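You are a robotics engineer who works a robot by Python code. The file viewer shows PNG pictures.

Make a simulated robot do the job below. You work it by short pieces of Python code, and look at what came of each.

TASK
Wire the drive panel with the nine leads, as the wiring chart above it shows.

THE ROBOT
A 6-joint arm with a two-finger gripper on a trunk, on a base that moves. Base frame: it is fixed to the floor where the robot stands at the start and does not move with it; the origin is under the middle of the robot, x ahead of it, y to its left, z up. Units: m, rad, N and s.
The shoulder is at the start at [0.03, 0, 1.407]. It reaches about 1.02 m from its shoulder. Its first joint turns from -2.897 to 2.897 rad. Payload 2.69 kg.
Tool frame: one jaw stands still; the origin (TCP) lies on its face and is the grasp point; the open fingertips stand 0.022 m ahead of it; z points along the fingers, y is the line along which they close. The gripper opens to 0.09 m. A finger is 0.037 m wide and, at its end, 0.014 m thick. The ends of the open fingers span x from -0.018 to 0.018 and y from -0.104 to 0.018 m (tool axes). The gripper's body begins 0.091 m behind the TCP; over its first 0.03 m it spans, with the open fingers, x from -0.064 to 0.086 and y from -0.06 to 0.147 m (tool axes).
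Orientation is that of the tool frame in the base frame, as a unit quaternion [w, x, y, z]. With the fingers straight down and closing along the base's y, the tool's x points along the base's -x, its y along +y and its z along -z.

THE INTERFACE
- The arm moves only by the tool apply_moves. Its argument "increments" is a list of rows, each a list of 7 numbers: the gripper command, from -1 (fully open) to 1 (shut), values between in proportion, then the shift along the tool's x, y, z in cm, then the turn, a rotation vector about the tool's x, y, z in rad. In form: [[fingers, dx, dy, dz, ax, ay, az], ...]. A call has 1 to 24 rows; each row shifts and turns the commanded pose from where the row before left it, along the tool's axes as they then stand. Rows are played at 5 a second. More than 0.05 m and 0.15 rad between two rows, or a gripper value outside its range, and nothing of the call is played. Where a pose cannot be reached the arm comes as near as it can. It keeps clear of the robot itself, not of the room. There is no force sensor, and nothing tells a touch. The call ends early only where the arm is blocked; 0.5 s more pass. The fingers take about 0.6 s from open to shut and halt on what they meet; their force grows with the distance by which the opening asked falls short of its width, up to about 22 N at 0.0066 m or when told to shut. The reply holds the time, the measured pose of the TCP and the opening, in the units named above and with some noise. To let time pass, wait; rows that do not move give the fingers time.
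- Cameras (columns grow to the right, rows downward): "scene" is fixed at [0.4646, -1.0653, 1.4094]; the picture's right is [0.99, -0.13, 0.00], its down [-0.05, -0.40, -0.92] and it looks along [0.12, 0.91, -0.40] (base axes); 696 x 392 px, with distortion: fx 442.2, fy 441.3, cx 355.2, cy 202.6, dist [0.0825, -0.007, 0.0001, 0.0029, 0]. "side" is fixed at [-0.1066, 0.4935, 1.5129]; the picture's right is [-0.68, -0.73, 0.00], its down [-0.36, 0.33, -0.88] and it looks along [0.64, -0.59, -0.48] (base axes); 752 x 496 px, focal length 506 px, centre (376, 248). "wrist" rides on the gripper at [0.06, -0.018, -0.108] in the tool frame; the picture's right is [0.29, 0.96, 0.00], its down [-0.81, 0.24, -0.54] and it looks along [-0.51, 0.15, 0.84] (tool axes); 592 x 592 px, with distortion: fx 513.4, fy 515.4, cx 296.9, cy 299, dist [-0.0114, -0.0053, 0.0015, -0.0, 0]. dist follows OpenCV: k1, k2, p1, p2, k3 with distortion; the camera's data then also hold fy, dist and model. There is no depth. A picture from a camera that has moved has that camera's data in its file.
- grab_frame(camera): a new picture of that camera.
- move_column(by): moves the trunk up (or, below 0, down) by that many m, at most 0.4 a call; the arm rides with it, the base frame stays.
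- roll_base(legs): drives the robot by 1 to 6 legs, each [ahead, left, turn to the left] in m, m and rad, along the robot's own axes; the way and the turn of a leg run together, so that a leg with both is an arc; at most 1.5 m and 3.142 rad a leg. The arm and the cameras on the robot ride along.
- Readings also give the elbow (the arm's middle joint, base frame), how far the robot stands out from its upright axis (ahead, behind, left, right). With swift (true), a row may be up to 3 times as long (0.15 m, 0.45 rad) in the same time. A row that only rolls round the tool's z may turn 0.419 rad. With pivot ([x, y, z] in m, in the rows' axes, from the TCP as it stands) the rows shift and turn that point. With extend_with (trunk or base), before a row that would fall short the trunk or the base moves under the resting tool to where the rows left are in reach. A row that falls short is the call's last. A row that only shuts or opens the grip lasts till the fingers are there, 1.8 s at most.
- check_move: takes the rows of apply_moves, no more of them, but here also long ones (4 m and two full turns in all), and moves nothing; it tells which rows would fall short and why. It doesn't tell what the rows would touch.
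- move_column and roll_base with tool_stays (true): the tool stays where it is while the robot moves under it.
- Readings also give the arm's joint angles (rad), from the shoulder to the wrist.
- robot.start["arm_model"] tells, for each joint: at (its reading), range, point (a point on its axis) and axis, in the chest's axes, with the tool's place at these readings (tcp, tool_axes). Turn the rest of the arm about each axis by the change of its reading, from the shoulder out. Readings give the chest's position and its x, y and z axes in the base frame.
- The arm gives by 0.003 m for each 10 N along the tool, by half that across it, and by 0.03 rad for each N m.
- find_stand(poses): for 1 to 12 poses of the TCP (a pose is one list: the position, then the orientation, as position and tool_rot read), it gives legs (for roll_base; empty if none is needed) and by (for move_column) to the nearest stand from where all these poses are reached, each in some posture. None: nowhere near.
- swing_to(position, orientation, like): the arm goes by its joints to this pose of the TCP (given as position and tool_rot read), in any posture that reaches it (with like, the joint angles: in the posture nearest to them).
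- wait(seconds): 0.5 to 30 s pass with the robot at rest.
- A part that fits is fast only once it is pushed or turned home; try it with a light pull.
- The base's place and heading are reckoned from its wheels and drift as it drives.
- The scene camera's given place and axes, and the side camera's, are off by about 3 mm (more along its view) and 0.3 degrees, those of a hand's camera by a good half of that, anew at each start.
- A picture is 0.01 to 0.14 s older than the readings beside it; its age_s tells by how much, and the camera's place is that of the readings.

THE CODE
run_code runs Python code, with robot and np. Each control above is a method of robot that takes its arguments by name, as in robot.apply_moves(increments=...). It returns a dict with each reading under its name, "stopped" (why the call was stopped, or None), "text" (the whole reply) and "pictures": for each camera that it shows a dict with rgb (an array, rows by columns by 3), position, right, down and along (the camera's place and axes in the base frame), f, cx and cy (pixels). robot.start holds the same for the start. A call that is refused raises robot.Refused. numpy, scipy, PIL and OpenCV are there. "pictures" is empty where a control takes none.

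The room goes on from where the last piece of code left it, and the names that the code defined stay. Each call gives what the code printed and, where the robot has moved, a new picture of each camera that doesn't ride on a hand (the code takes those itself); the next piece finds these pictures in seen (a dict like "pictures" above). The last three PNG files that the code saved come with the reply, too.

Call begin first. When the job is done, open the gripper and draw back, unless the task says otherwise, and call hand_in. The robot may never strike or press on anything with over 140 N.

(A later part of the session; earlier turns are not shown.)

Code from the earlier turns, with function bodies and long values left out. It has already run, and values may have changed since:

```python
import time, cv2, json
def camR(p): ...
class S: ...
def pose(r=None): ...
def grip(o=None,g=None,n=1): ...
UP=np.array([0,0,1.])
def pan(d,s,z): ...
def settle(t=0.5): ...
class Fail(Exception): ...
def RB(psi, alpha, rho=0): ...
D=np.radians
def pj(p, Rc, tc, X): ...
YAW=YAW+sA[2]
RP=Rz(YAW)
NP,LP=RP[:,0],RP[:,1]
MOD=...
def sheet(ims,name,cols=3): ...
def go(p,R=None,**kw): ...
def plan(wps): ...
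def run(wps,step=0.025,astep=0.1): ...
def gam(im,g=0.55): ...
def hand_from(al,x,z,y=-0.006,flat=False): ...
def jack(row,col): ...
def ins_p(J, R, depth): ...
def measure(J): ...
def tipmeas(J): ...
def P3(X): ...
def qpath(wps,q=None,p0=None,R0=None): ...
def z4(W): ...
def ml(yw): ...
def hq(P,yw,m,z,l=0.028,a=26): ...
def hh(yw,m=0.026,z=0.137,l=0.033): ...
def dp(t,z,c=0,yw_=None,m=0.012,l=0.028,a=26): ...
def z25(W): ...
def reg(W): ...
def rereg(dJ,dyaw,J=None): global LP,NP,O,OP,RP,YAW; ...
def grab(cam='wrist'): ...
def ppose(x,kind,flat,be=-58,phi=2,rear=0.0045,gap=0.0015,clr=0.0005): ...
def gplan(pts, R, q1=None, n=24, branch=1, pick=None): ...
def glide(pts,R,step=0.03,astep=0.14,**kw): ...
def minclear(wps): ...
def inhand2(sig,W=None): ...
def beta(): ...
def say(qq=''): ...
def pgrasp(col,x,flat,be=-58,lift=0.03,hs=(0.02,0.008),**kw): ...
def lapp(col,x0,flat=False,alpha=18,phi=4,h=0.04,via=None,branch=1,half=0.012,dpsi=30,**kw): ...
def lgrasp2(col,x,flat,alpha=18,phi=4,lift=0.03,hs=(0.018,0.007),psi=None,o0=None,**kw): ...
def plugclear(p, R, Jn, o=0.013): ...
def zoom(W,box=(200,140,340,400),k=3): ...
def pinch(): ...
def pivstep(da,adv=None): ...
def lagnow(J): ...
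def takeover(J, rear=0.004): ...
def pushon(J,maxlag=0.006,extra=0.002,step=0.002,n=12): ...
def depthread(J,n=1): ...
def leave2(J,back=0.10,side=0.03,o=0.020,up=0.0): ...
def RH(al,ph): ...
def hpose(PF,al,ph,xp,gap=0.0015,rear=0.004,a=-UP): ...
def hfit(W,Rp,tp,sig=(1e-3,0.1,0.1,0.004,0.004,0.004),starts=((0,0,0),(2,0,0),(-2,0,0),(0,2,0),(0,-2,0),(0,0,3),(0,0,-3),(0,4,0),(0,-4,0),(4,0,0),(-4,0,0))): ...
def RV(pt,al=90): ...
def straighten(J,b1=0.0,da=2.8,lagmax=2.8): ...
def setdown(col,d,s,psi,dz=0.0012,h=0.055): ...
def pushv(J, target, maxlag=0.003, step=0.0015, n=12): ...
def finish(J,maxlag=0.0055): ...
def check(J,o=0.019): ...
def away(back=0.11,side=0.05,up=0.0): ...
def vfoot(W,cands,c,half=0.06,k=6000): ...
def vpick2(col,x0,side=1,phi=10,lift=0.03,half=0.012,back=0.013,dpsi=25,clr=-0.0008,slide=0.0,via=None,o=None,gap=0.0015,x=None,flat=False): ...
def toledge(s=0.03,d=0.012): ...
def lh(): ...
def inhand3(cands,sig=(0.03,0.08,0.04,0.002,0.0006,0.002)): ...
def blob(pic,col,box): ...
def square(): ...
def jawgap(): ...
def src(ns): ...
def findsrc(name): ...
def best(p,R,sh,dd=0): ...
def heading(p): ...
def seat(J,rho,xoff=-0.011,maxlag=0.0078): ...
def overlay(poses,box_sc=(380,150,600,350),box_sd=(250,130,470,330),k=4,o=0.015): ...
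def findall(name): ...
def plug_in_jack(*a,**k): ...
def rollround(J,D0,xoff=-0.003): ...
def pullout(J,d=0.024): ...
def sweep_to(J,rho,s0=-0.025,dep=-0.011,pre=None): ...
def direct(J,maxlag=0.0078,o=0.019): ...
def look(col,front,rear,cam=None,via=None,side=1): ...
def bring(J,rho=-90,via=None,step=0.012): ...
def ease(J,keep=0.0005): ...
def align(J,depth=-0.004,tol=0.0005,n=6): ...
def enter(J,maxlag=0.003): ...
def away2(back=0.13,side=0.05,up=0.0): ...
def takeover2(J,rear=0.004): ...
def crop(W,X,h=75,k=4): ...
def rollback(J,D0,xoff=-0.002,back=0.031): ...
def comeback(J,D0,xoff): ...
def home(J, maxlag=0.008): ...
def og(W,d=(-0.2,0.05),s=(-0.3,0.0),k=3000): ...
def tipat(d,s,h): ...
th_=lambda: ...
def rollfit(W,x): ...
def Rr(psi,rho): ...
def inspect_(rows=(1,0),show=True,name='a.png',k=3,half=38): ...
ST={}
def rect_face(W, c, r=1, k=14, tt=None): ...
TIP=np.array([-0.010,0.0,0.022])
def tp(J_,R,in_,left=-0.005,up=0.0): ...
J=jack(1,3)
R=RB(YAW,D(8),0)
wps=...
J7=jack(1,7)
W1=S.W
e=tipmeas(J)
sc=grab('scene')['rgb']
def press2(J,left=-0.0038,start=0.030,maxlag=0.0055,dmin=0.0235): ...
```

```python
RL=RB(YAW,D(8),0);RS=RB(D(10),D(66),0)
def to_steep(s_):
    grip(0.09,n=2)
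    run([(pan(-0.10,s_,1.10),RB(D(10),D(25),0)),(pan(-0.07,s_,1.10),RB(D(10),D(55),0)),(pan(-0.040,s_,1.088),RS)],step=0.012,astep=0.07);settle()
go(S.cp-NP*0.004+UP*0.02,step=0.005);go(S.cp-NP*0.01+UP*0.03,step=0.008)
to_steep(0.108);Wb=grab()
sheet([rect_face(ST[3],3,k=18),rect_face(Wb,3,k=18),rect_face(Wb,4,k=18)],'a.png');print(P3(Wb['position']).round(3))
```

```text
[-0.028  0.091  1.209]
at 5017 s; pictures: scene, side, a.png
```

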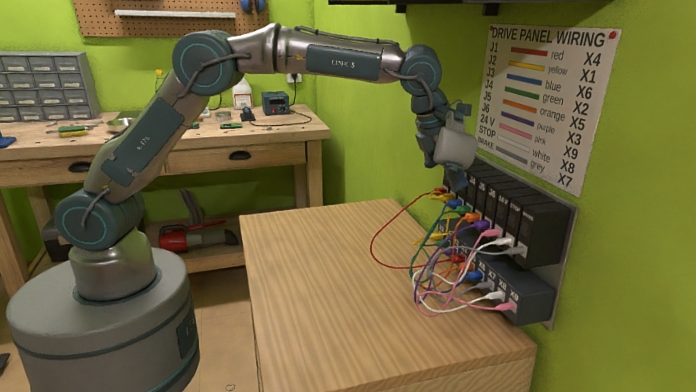

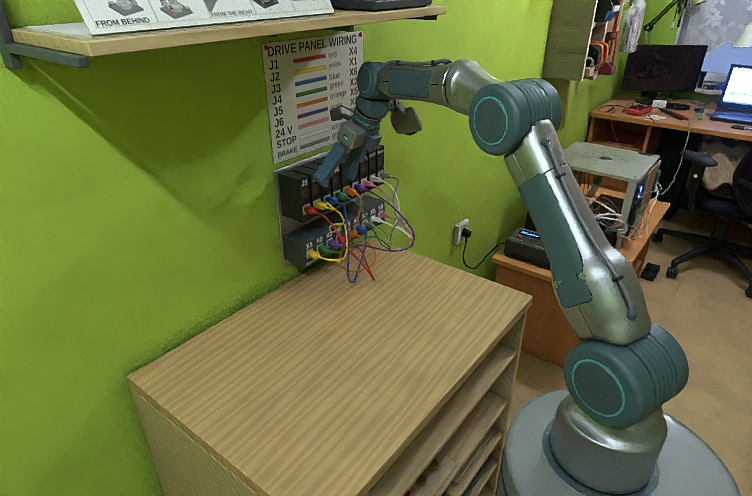

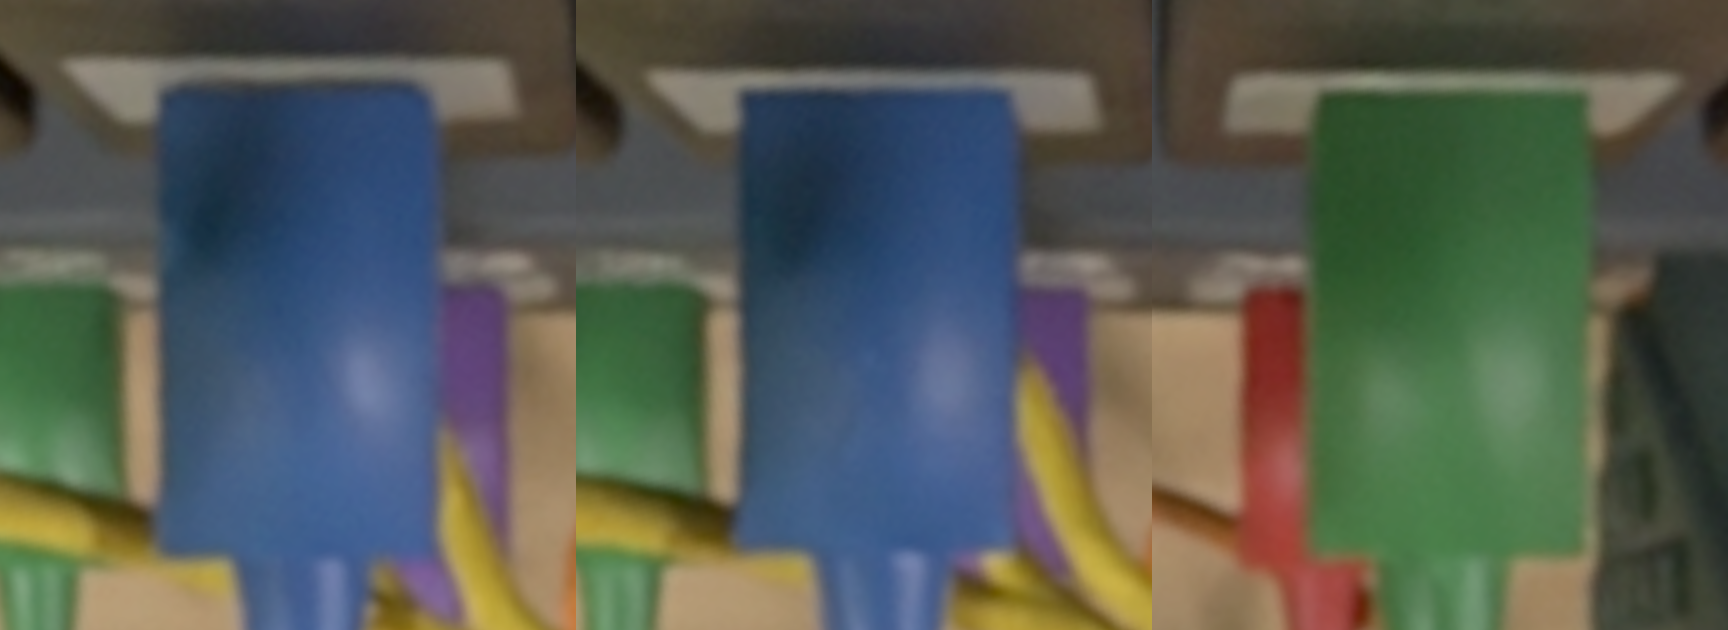

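```python
def rf(W,c,r,k=11,h=0.0065):
    J_=jack(r,c);a=np.arange(-16,16,1/k)/1000;b=np.arange(-7,33,1/k)/1000
    X=J_+UP*h-LP*a[None,:,None]-NP*b[:,None,None];uu=pj(W,camR(W),W['position'],X.reshape(-1,3)).reshape(len(b),len(a),2).astype(np.float32)
    return cv2.remap(gam(W['rgb'],0.7),uu[...,0],uu[...,1],cv2.INTER_CUBIC)
sheet([rf(ST[c+1],c,0) for c in range(1,8)]+[rf(ST[8],9,0),rf(ST[8],9,1)],'a.png',cols=5)
```

```text
at 5017 s; pictures: a.png
```

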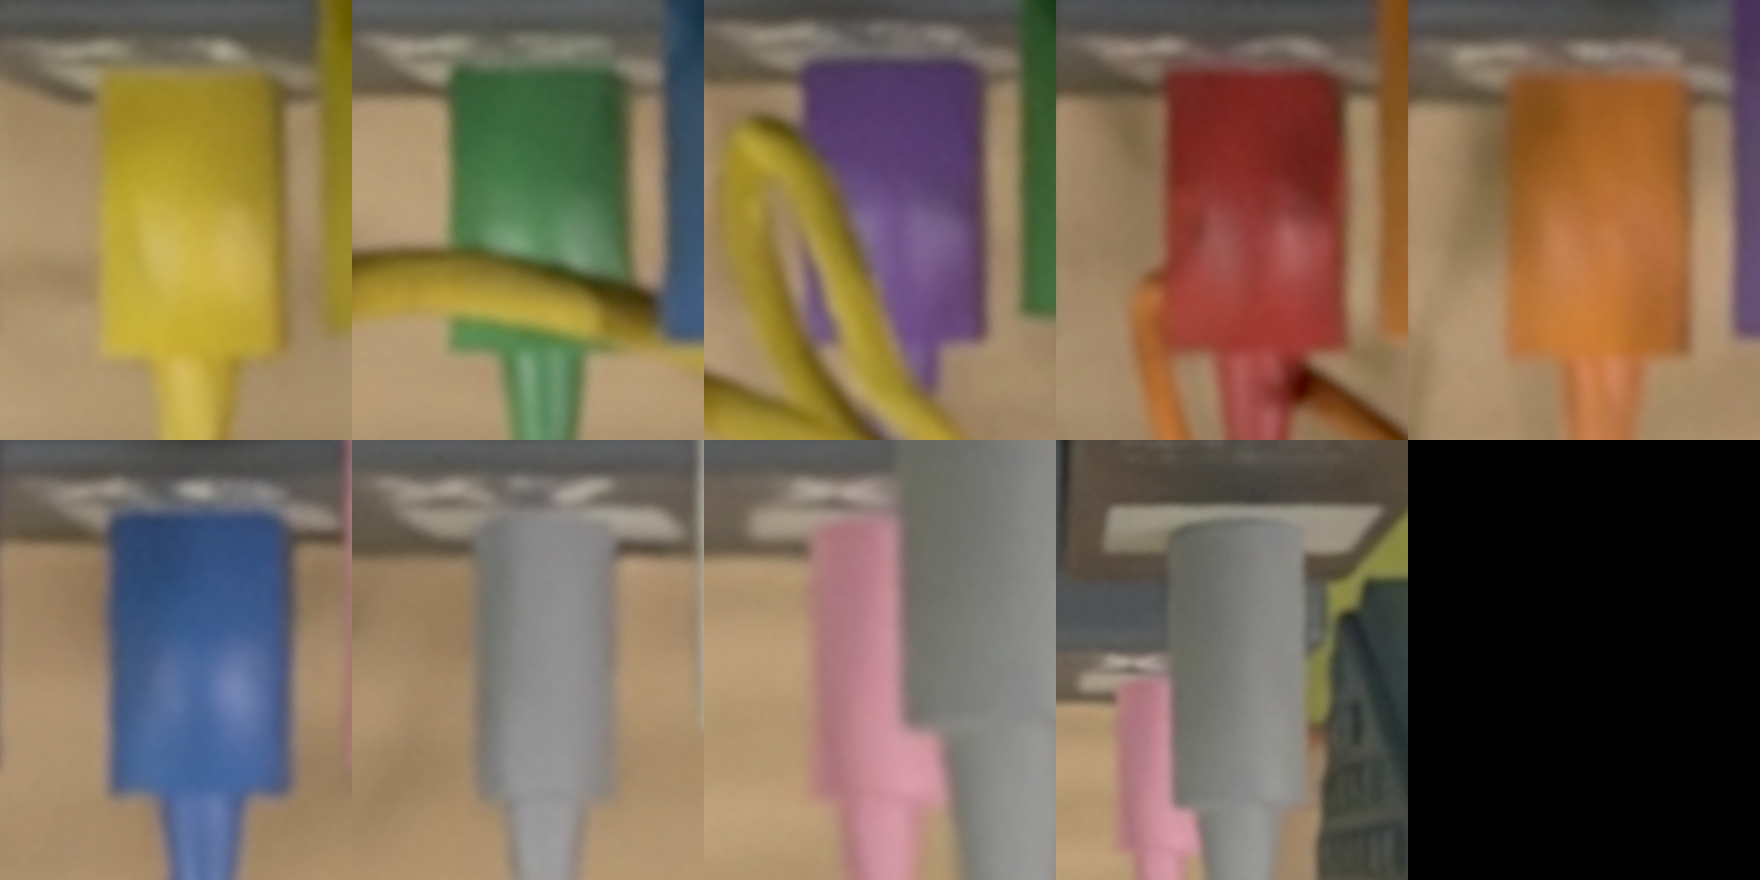

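```python
def straddle(J,kind,xoff=-12):
    S.kind=kind;S.flat=False;nl=MOD[kind]['nl'];S.Rh,S.th=hand_from(0,xoff,25.4,-0.0061,False);R=RB(YAW,0,0);S.Jg=J+R[:,1]*0.0012;S.pen=0.012
    go(ins_p(S.Jg,R,nl-0.04)+UP*0.035,R,step=0.012,astep=0.06);grip(0.0175,n=3)
    e=measure(S.Jg);go(S.cp+RP@(np.array([nl-0.027,0,0.012])-e),step=0.005);e=measure(S.Jg);go(S.cp+RP@(np.array([nl-0.024,0,0])-e),step=0.004);e=measure(S.Jg);W1=S.W
    sc=grab('scene')['rgb'];sheet([gam(W1['rgb'],0.7),cv2.resize(sc[170:330,380:560],None,fx=3.6,fy=3.6,interpolation=cv2.INTER_CUBIC)],'a.png')
J=jack(1,7)
run([(pan(-0.07,0.13,1.10),RB(D(10),D(55),0)),(pan(-0.10,0.20,1.10),RB(D(10),D(22),0))],step=0.012,astep=0.07)
straddle(J,'barrel')
```

```text
tip (in,left,up) mm [-28.93  -0.15  34.39] axis yaw 0.2 pitch 0.1 n 82 read [-30.5  -1.3  35.2]
tip (in,left,up) mm [-16.    -0.17  12.98] axis yaw 0.3 pitch 0.0 n 88 read [-16.7  -1.4  12.9]
tip (in,left,up) mm [-14.85   0.89   0.44] axis yaw 0.2 pitch 0.0 n 98 read [-14.6  -0.1   1.6]
at 5028 s; pictures: scene, side, a.png
```

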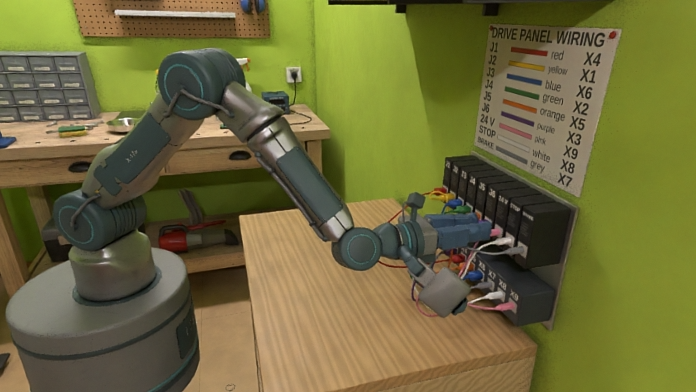

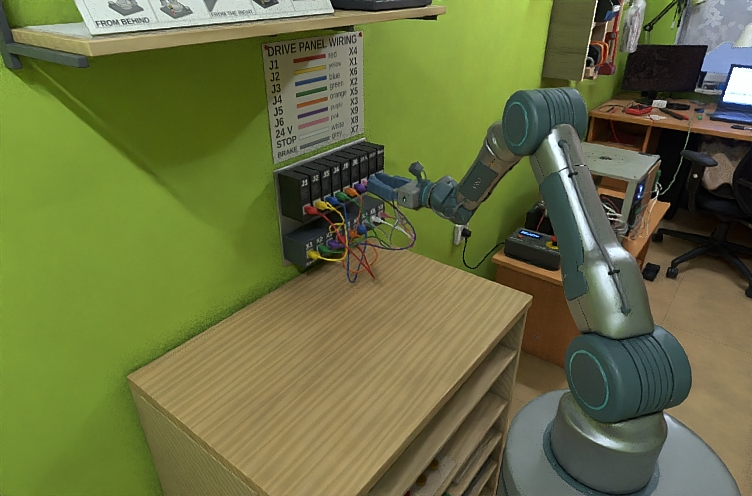

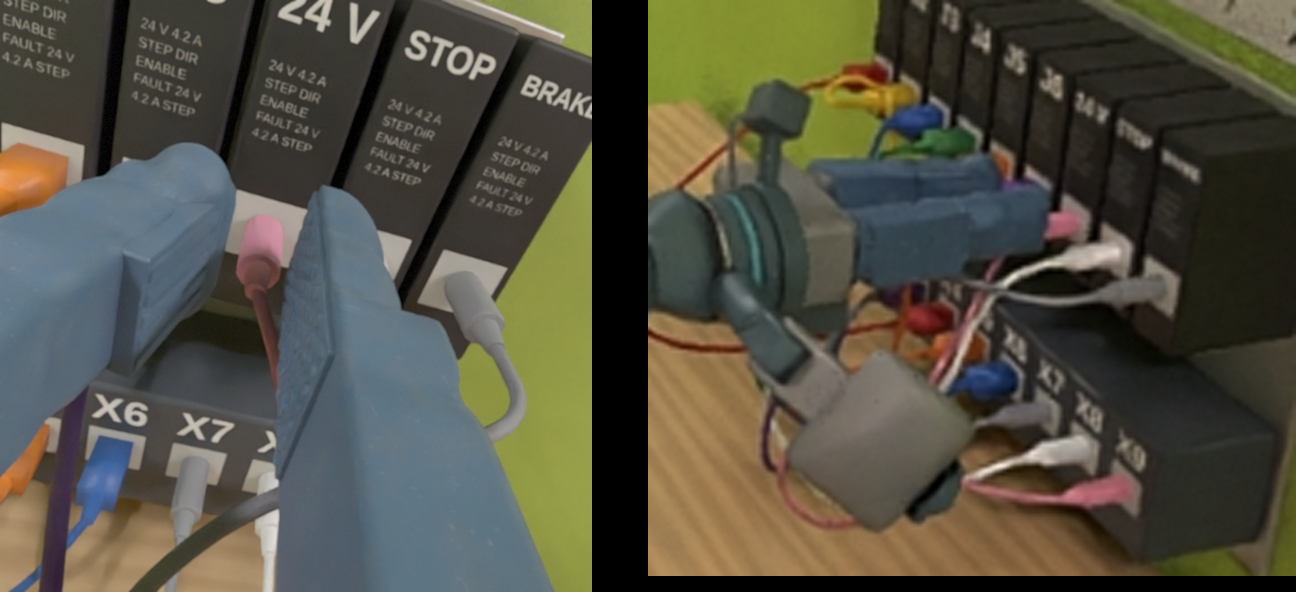

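```python
def repush(J,maxlag=0.0045):
    nl=MOD[S.kind]['nl'];e=measure(S.Jg);go(S.cp+RP@(np.array([nl-0.018,-0.0004,0])-e),step=0.003);e=measure(S.Jg)
    if e[1]>0.0006: go(S.cp-LP*(e[1]+0.0003),step=0.002);e=measure(S.Jg)
    go(S.cp+RP@(np.array([nl-0.0015,0,0])-e*[1,0.5,0.5]),step=0.003);e=measure(S.Jg);ims=[zoom(S.W)]
    if abs(e[0]-(nl-0.0015))>0.002 or np.abs(e[1:]).max()>0.002: sheet(ims+[S.W['rgb']],'a.png');raise Fail('off')
    o=grip(g=1,n=2);e0=measure(J);ims.append(zoom(S.W));c0=S.cp.copy();print('opening',o)
    if o<0.009: sheet(ims+[S.W['rgb']],'a.png');raise Fail('grip')
    for i in range(1,8):
        go(c0+NP*0.0015*i,step=0.002);e=measure(J);lag=0.0015*i-(e[0]-e0[0]);print('   lag %.1f'%(lag*1000),S.last['opening'])
        if lag>maxlag or e[0]>e0[0]+0.003 or S.last['opening']<0.009: break
    ims.append(zoom(S.W));go(S.cp-NP*max(lag-0.0032,0),step=0.002);grip(0.0175,n=3);go(S.cp-NP*0.006+S.cR[:,1]*0.001,step=0.002);measure(J);ims.append(zoom(S.W));sheet(ims,'a.png',cols=4)
repush(J)
```

```text
tip (in,left,up) mm [-14.83   0.89   0.5 ] axis yaw 0.2 pitch 0.0 n 96 read [-14.6  -0.1   1.7]
tip (in,left,up) mm [-7.18 -0.31  0.54] axis yaw 0.3 pitch 0.0 n 91 read [-5.8 -0.9  1.2]
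tip (in,left,up) mm [ 8.22 -0.94  0.35] axis yaw 0.3 pitch 0.0 n 87 read [ 7.9 -1.1  0.7]
tip (in,left,up) mm [ 8.34 -1.34 -0.17] axis yaw 0.4 pitch -0.1 n 89 read [ 8.8 -1.4  0.1]
opening 0.0112
tip (in,left,up) mm [ 8.32 -1.36 -0.16] axis yaw 0.5 pitch -0.2 n 89 read [ 8.9 -1.5  0.1]
   lag 1.5 0.0112
tip (in,left,up) mm [ 8.35 -1.35 -0.17] axis yaw 0.5 pitch -0.2 n 88 read [ 8.8 -1.5  0.1]
   lag 3.0 0.0112
tip (in,left,up) mm [ 8.33 -1.35 -0.17] axis yaw 0.5 pitch -0.3 n 88 read [ 8.9 -1.5  0.1]
   lag 4.5 0.0112
tip (in,left,up) mm [ 6.46 -1.93 -0.82] axis yaw 0.2 pitch 0.0 n 91 read [ 5.1 -3.2 -0.5]
at 5040 s; pictures: scene, side, a.png
```

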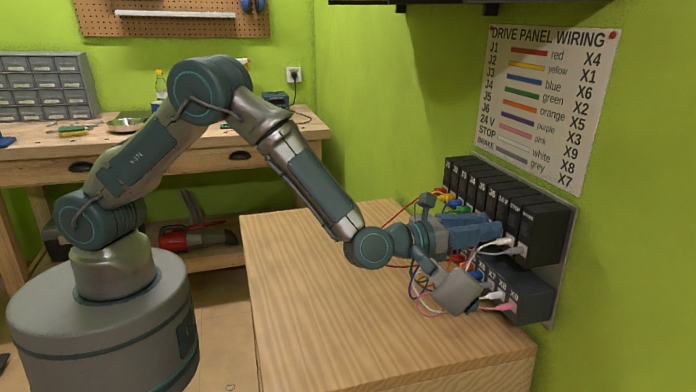

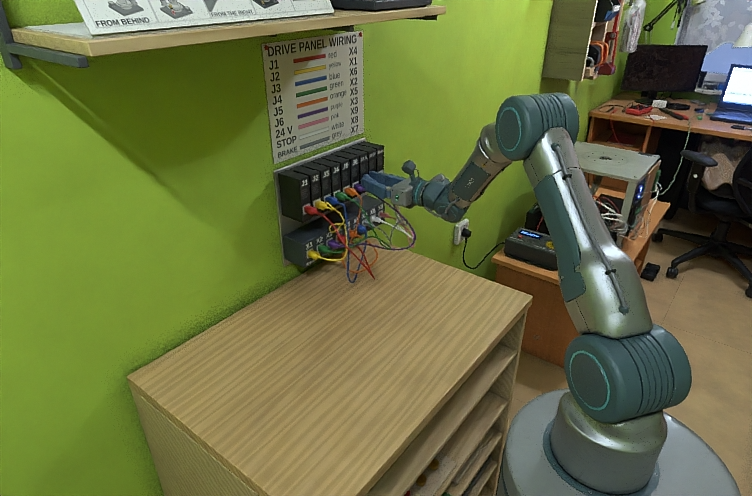

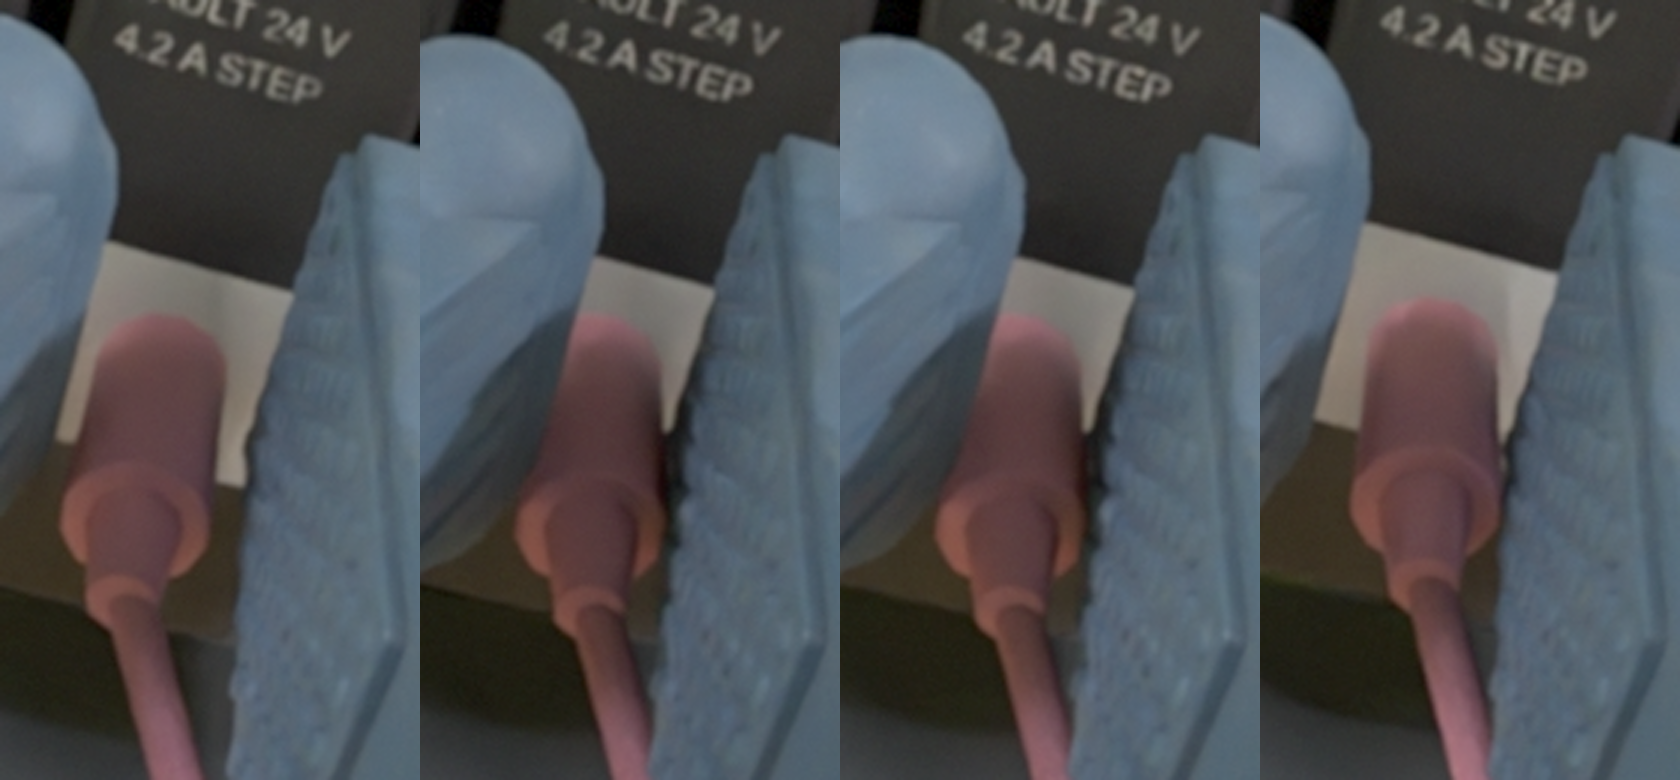

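```python
def repush2(J,maxlag=0.0068):
    nl=MOD[S.kind]['nl'];S.Jg=J+S.cR[:,1]*0.0006
    for i in range(4):
        e=measure(S.Jg)-[nl-0.0015,0,0]
        if abs(e[0])<0.001 and abs(e[1])<0.0005 and abs(e[2])<0.001: break
        go(S.cp-RP@e*0.75,step=0.002)
    ims=[zoom(S.W)]
    o=grip(g=1,n=2);e0=measure(J);ims.append(zoom(S.W));c0=S.cp.copy();print('opening',o)
    if o<0.009: sheet(ims+[S.W['rgb']],'a.png');raise Fail('grip')
    for i in range(1,8):
        go(c0+NP*0.0018*i,step=0.002);e=measure(J);lag=0.0018*i-(e[0]-e0[0]);print('   lag %.1f'%(lag*1000),S.last['opening'])
        if lag>maxlag or e[0]>e0[0]+0.002 or S.last['opening']<0.009: break
    ims.append(zoom(S.W));go(S.cp-NP*max(lag-0.0035,0),step=0.002);grip(0.0175,n=3);go(S.cp-NP*0.007+S.cR[:,1]*0.001,step=0.002);measure(J);ims.append(zoom(S.W));sheet(ims,'a.png',cols=4)
repush2(J)
```

```text
tip (in,left,up) mm [ 6.46 -1.3  -0.8 ] axis yaw 0.1 pitch 0.0 n 92 read [ 5.1 -2.7 -0.5]
tip (in,left,up) mm [ 8.03 -0.86  0.52] axis yaw 0.2 pitch -0.0 n 89 read [ 8.4 -1.7  0.9]
tip (in,left,up) mm [ 8.24 -0.81 -0.06] axis yaw 0.1 pitch -0.0 n 89 read [ 8.5 -0.6  0.4]
tip (in,left,up) mm [ 7.54 -0.65  0.09] axis yaw 0.1 pitch -0.0 n 87 read [ 7.  -1.2  2.3]
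tip (in,left,up) mm [ 7.93 -0.21  0.29] axis yaw 0.0 pitch -0.1 n 88 read [ 6.4 -2.1  1.4]
opening 0.0112
tip (in,left,up) mm [ 7.92 -0.21  0.31] axis yaw 0.2 pitch -0.3 n 88 read [ 6.5 -2.2  1.5]
   lag 1.8 0.0112
tip (in,left,up) mm [ 8.21 -0.28  0.35] axis yaw 0.4 pitch -0.4 n 87 read [ 6.7 -2.1  1.5]
   lag 3.3 0.0112
tip (in,left,up) mm [ 8.26 -0.28  0.34] axis yaw 0.4 pitch -0.5 n 86 read [ 6.8 -2.1  1.4]
   lag 5.1 0.0112
tip (in,left,up) mm [ 8.27 -0.2   0.41] axis yaw 0.3 pitch -0.6 n 87 read [ 7.6 -1.4  0.5]
   lag 6.9 0.0112
tip (in,left,up) mm [ 5.8  -0.91 -0.43] axis yaw 0.2 pitch 0.1 n 90 read [ 6.  -1.9  0.3]
at 5051 s; pictures: scene, side, a.png
```

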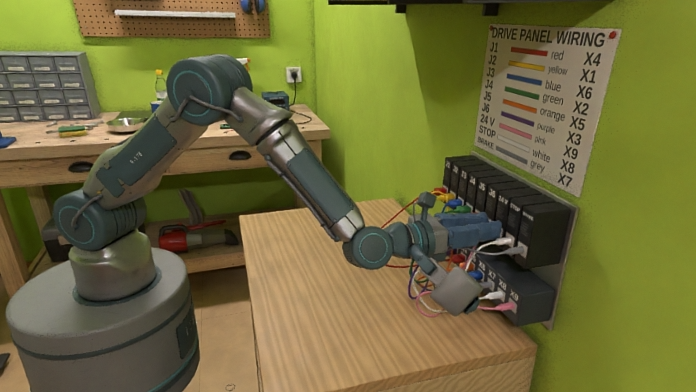

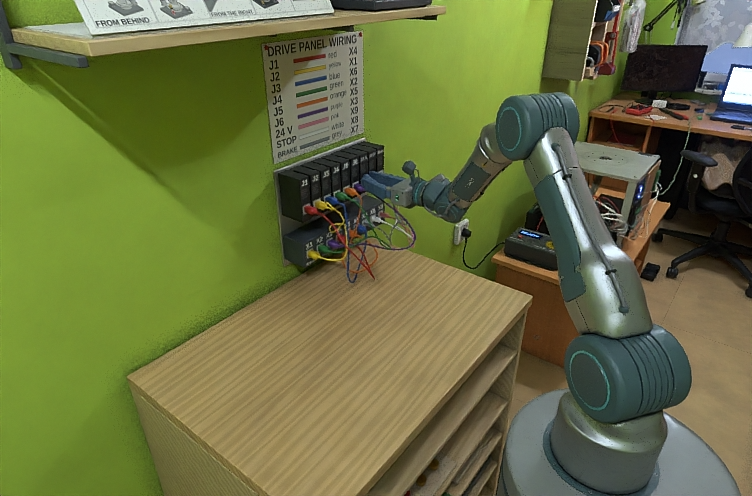

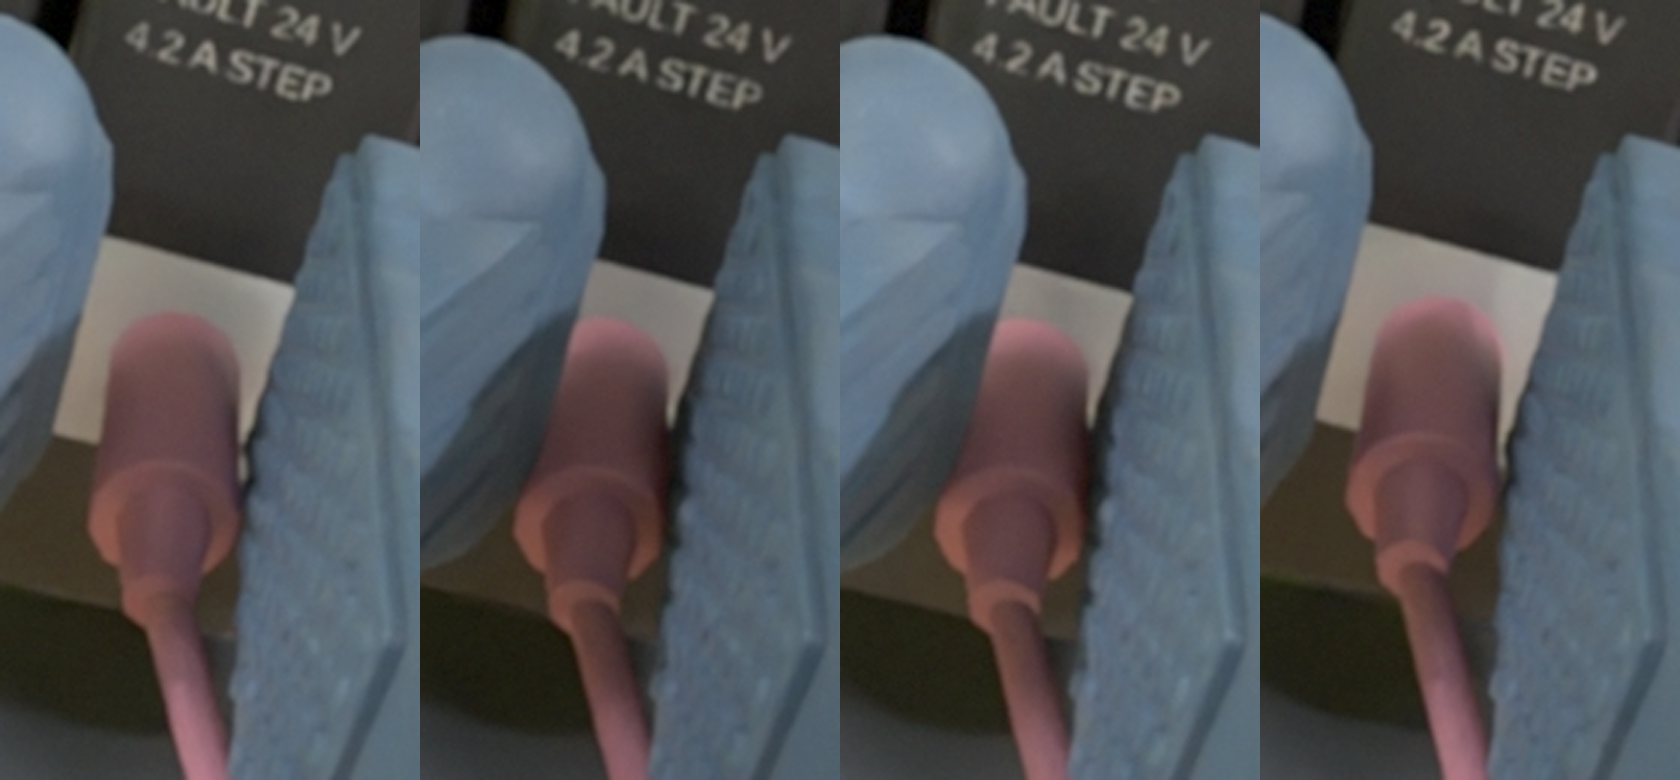

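```python
def backout():
    S.pen=0.012;go(S.cp-NP*0.022,step=0.004);go(S.cp-NP*0.012+UP*0.035,step=0.008);settle()
def slide_on(J):
    nl=MOD[S.kind]['nl'];e=measure(S.Jg);go(S.cp+RP@(np.array([nl-0.018,0,0])-e),step=0.003);e=measure(S.Jg)
    if e[1]>0.0006: go(S.cp-LP*(e[1]+0.0003),step=0.002);e=measure(S.Jg)
    go(S.cp+RP@(np.array([nl-0.003,0,0])-e*[1,0.5,0.5]),step=0.003)
backout();J=jack(1,8);straddle(J,'jack')
```

```text
tip (in,left,up) mm [-24.84   0.93  34.91] axis yaw 0.2 pitch 0.2 n 62 read [-25.   -0.6  34.6]
tip (in,left,up) mm [-12.73  -1.26  12.68] axis yaw 0.2 pitch 0.1 n 59 read [-14.1  -2.   12.7]
tip (in,left,up) mm [-9.59  0.49 -0.15] axis yaw 0.2 pitch 0.1 n 60 read [-8.8 -0.2  0.8]
at 5061 s; pictures: scene, side, a.png
```

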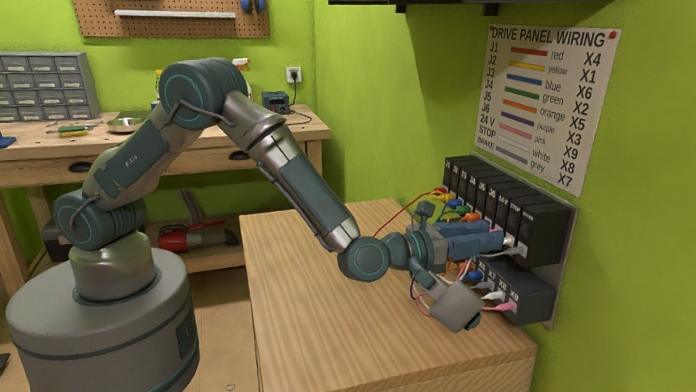

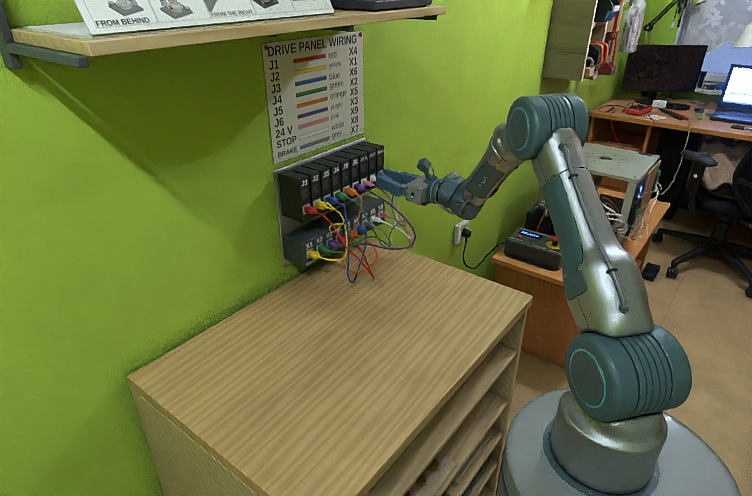

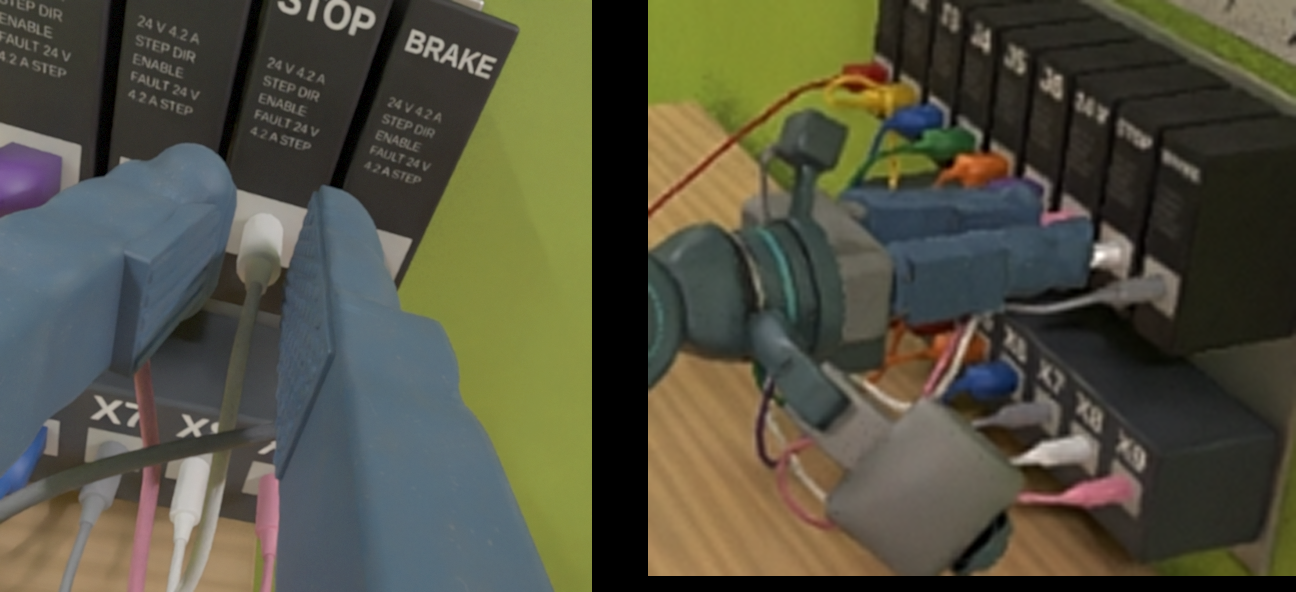

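```python
slide_on(J);repush2(J)
```

```text
tip (in,left,up) mm [-9.64  0.5  -0.08] axis yaw 0.2 pitch 0.1 n 60 read [-8.8 -0.3  0.9]
tip (in,left,up) mm [-4.49 -1.02  0.82] axis yaw 0.2 pitch 0.1 n 63 read [-4.7 -2.8  1.6]
tip (in,left,up) mm [11.27  0.37 -0.73] axis yaw 0.2 pitch 0.1 n 58 read [10.7 -0.5 -1.5]
tip (in,left,up) mm [12.32 -0.12 -0.36] axis yaw 0.2 pitch 0.1 n 60 read [11.1  0.1  1.6]
tip (in,left,up) mm [12.45 -0.41 -0.22] axis yaw 0.2 pitch -0.0 n 60 read [11.3 -0.2  1.8]
opening 0.011
tip (in,left,up) mm [12.51 -0.42 -0.22] axis yaw 0.3 pitch -0.2 n 61 read [11.2 -0.1  1.7]
   lag 1.7 0.011
tip (in,left,up) mm [12.5  -0.43 -0.22] axis yaw 0.4 pitch -0.2 n 61 read [11.3 -0.2  1.8]
   lag 3.5 0.011
tip (in,left,up) mm [12.56 -0.45 -0.26] axis yaw 0.5 pitch -0.4 n 61 read [12.2 -1.5 -0.9]
   lag 5.3 0.011
tip (in,left,up) mm [12.54 -0.49 -0.25] axis yaw 0.7 pitch -0.4 n 61 read [12.2 -1.3 -0.9]
   lag 7.1 0.011
tip (in,left,up) mm [ 9.56 -1.99 -0.63] axis yaw 0.1 pitch -0.2 n 69 read [ 9.5 -3.5 -0.2]
at 5075 s; pictures: scene, side, a.png
```

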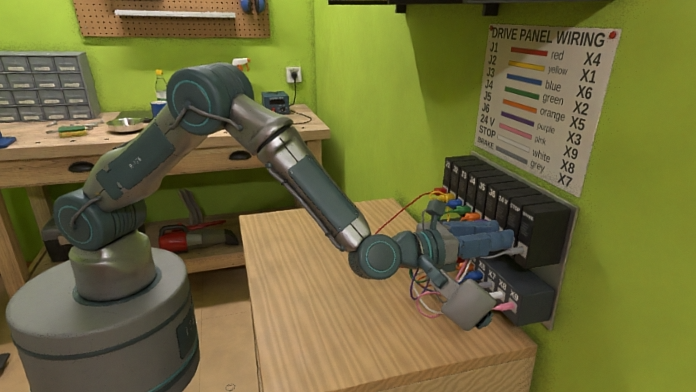

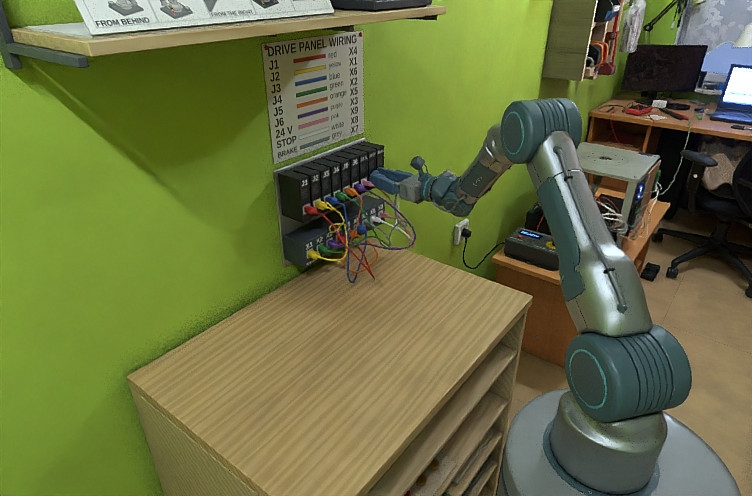

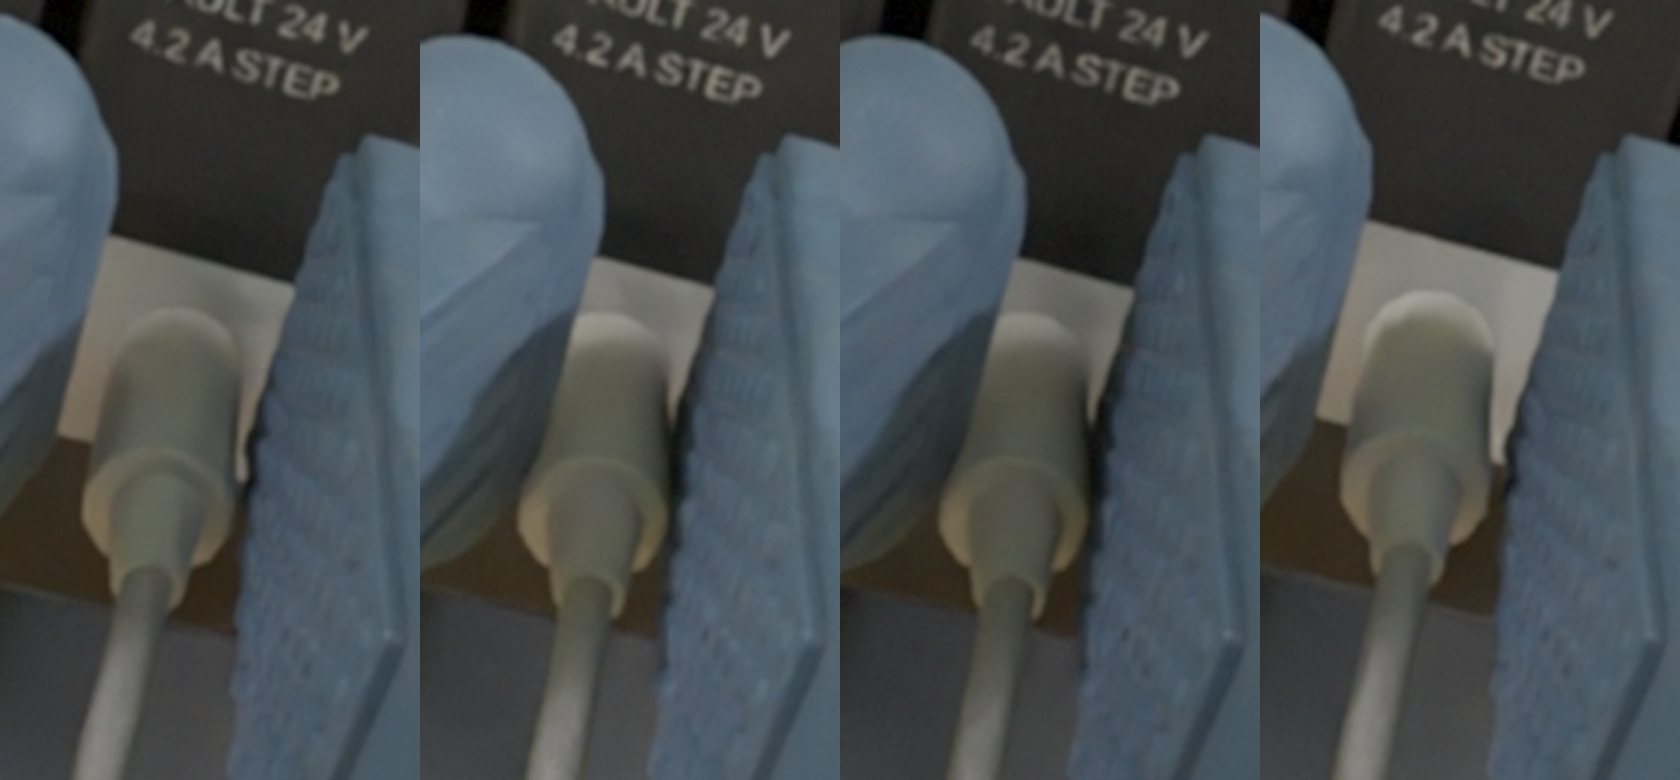

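```python
backout();S.pen=0.004
go(S.cp-NP*0.02+UP*0.03,step=0.01)
grip(0.09,n=2)
R62=RB(D(8),D(60),0)
run([(pan(-0.10,0.27,1.10),RB(D(10),D(25),0)),(pan(-0.07,0.285,1.10),RB(D(8),D(52),0))],step=0.012,astep=0.07)
S2={}
try: go(pan(-0.040,0.322,1.078),R62,step=0.012,astep=0.05);settle();S2[9]=grab()
except Fail as ex: print(ex)
for c in range(8,0,-1):
    go(pan(-0.040,c*0.036,1.088),RS if c<8 else RB(D(10),D(62),0),step=0.012,astep=0.05);settle();S2[c]=grab()
print({c:P3(S2[c]['position']).round(3) for c in S2})
sheet([rf(S2[min(c,max(S2))],c,1) for c in range(1,10)],'a.png',cols=5)
sheet([rf(S2[min(c+1,max(S2))],c,0) for c in range(1,9)]+[rf(S2[8],9,0)],'b.png',cols=5)
```

```text
{9: array([-0.04 ,  0.308,  1.202]), 8: array([-0.037,  0.274,  1.212]), 7: array([-0.027,  0.236,  1.212]), 6: array([-0.03 ,  0.199,  1.21 ]), 5: array([-0.029,  0.164,  1.209]), 4: array([-0.028,  0.128,  1.21 ]), 3: array([-0.027,  0.093,  1.209]), 2: array([-0.026,  0.057,  1.209]), 1: array([-0.025,  0.02 ,  1.21 ])}
at 5099 s; pictures: scene, side, a.png, b.png
```

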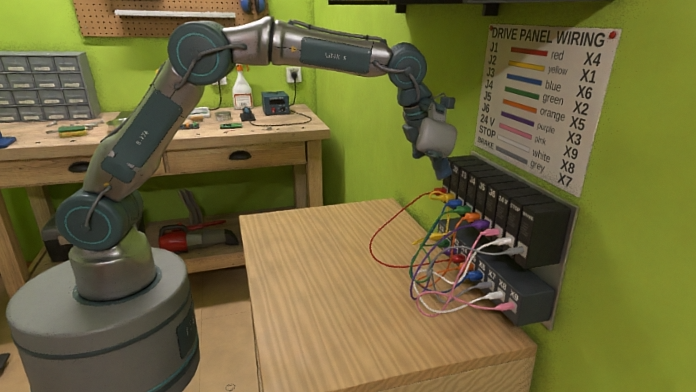

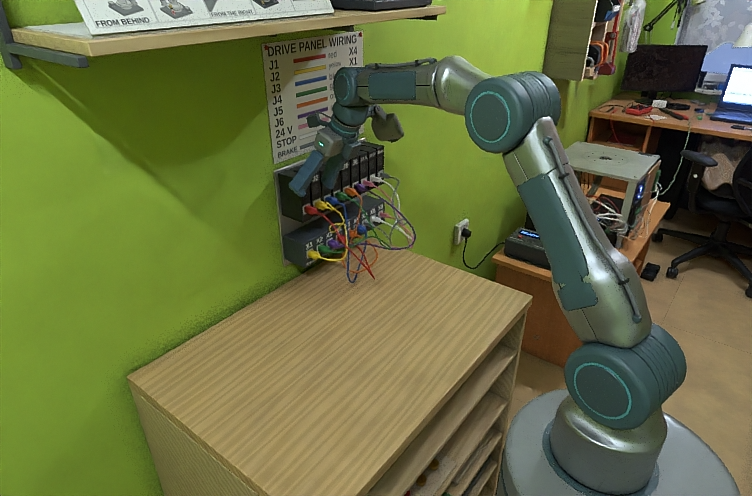

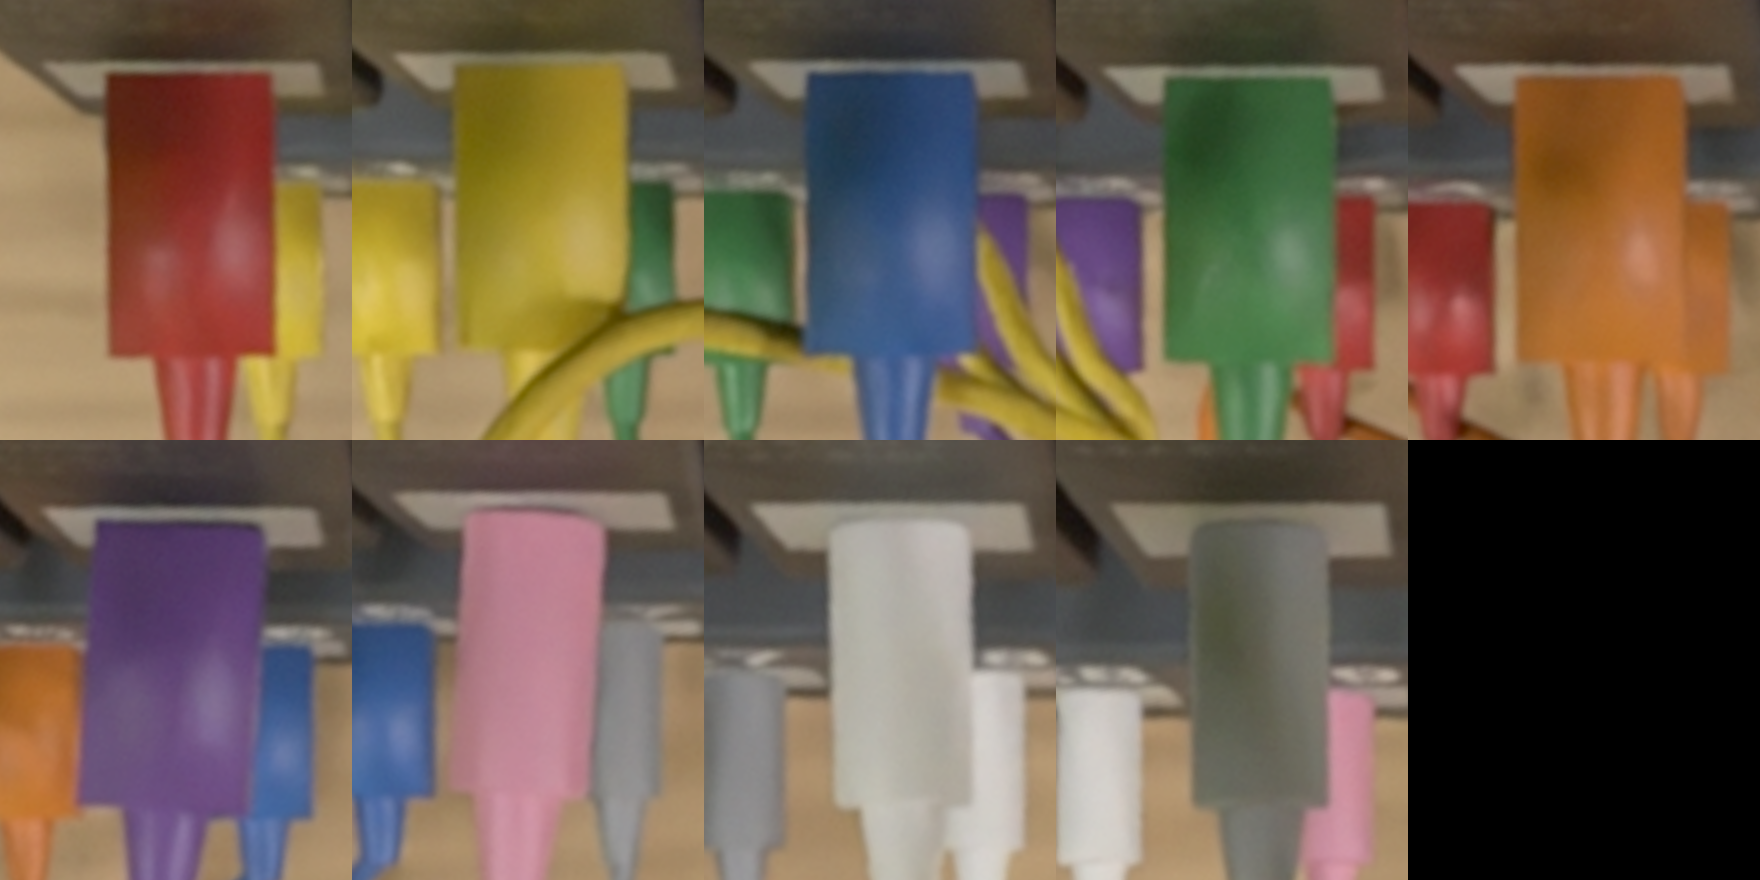

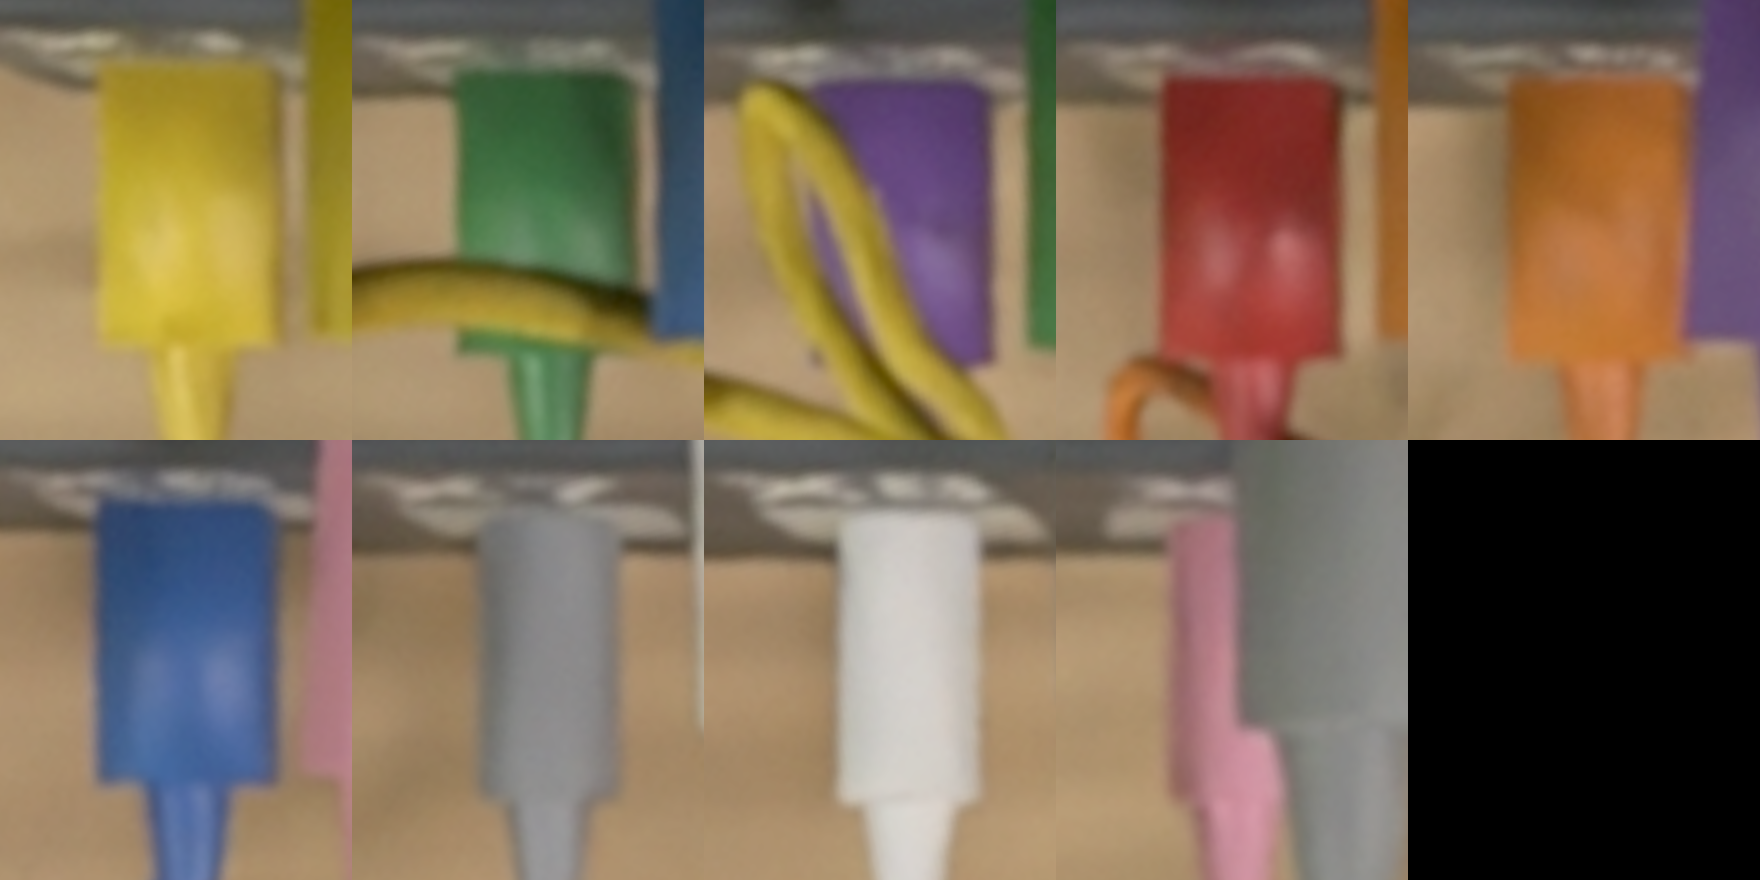

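```python
def hover_tip(J,al=3,left=-0.004,o=0.012):
    R=RB(YAW,D(al),0);S.pen=0.012
    go(tp(J,R,-0.045,left=left,up=0.045),R,step=0.012,astep=0.07);grip(o,n=3)
    e=tipmeas(J);go(S.cp+RP@(np.array([-0.036,left,0.016])-e),step=0.005);e=tipmeas(J);W1=S.W
    go(S.cp+RP@(np.array([-0.033,left,0.0])-e),step=0.004);e=tipmeas(J)
    sc=grab('scene')['rgb']
    sheet([gam(W1['rgb'],0.7),gam(S.W['rgb'],0.7),cv2.resize(sc[170:330,380:560],None,fx=3.3,fy=3.3,interpolation=cv2.INTER_CUBIC)],'a.png')
run([(pan(-0.07,0.08,1.10),RB(D(10),D(55),0)),(pan(-0.10,0.20,1.10),RB(D(10),D(22),0))],step=0.012,astep=0.07)
J=jack(1,7);hover_tip(J,3,-0.0035)
```

```text
jaw tip (in,left,up) [-43.5  -3.   45.6] n 71 cmd in -45.0
jaw tip (in,left,up) [-35.9  -5.2  15.6] n 82 cmd in -37.5
jaw tip (in,left,up) [-32.3  -4.    0.1] n 105 cmd in -34.5
at 5111 s; pictures: scene, side, a.png
```

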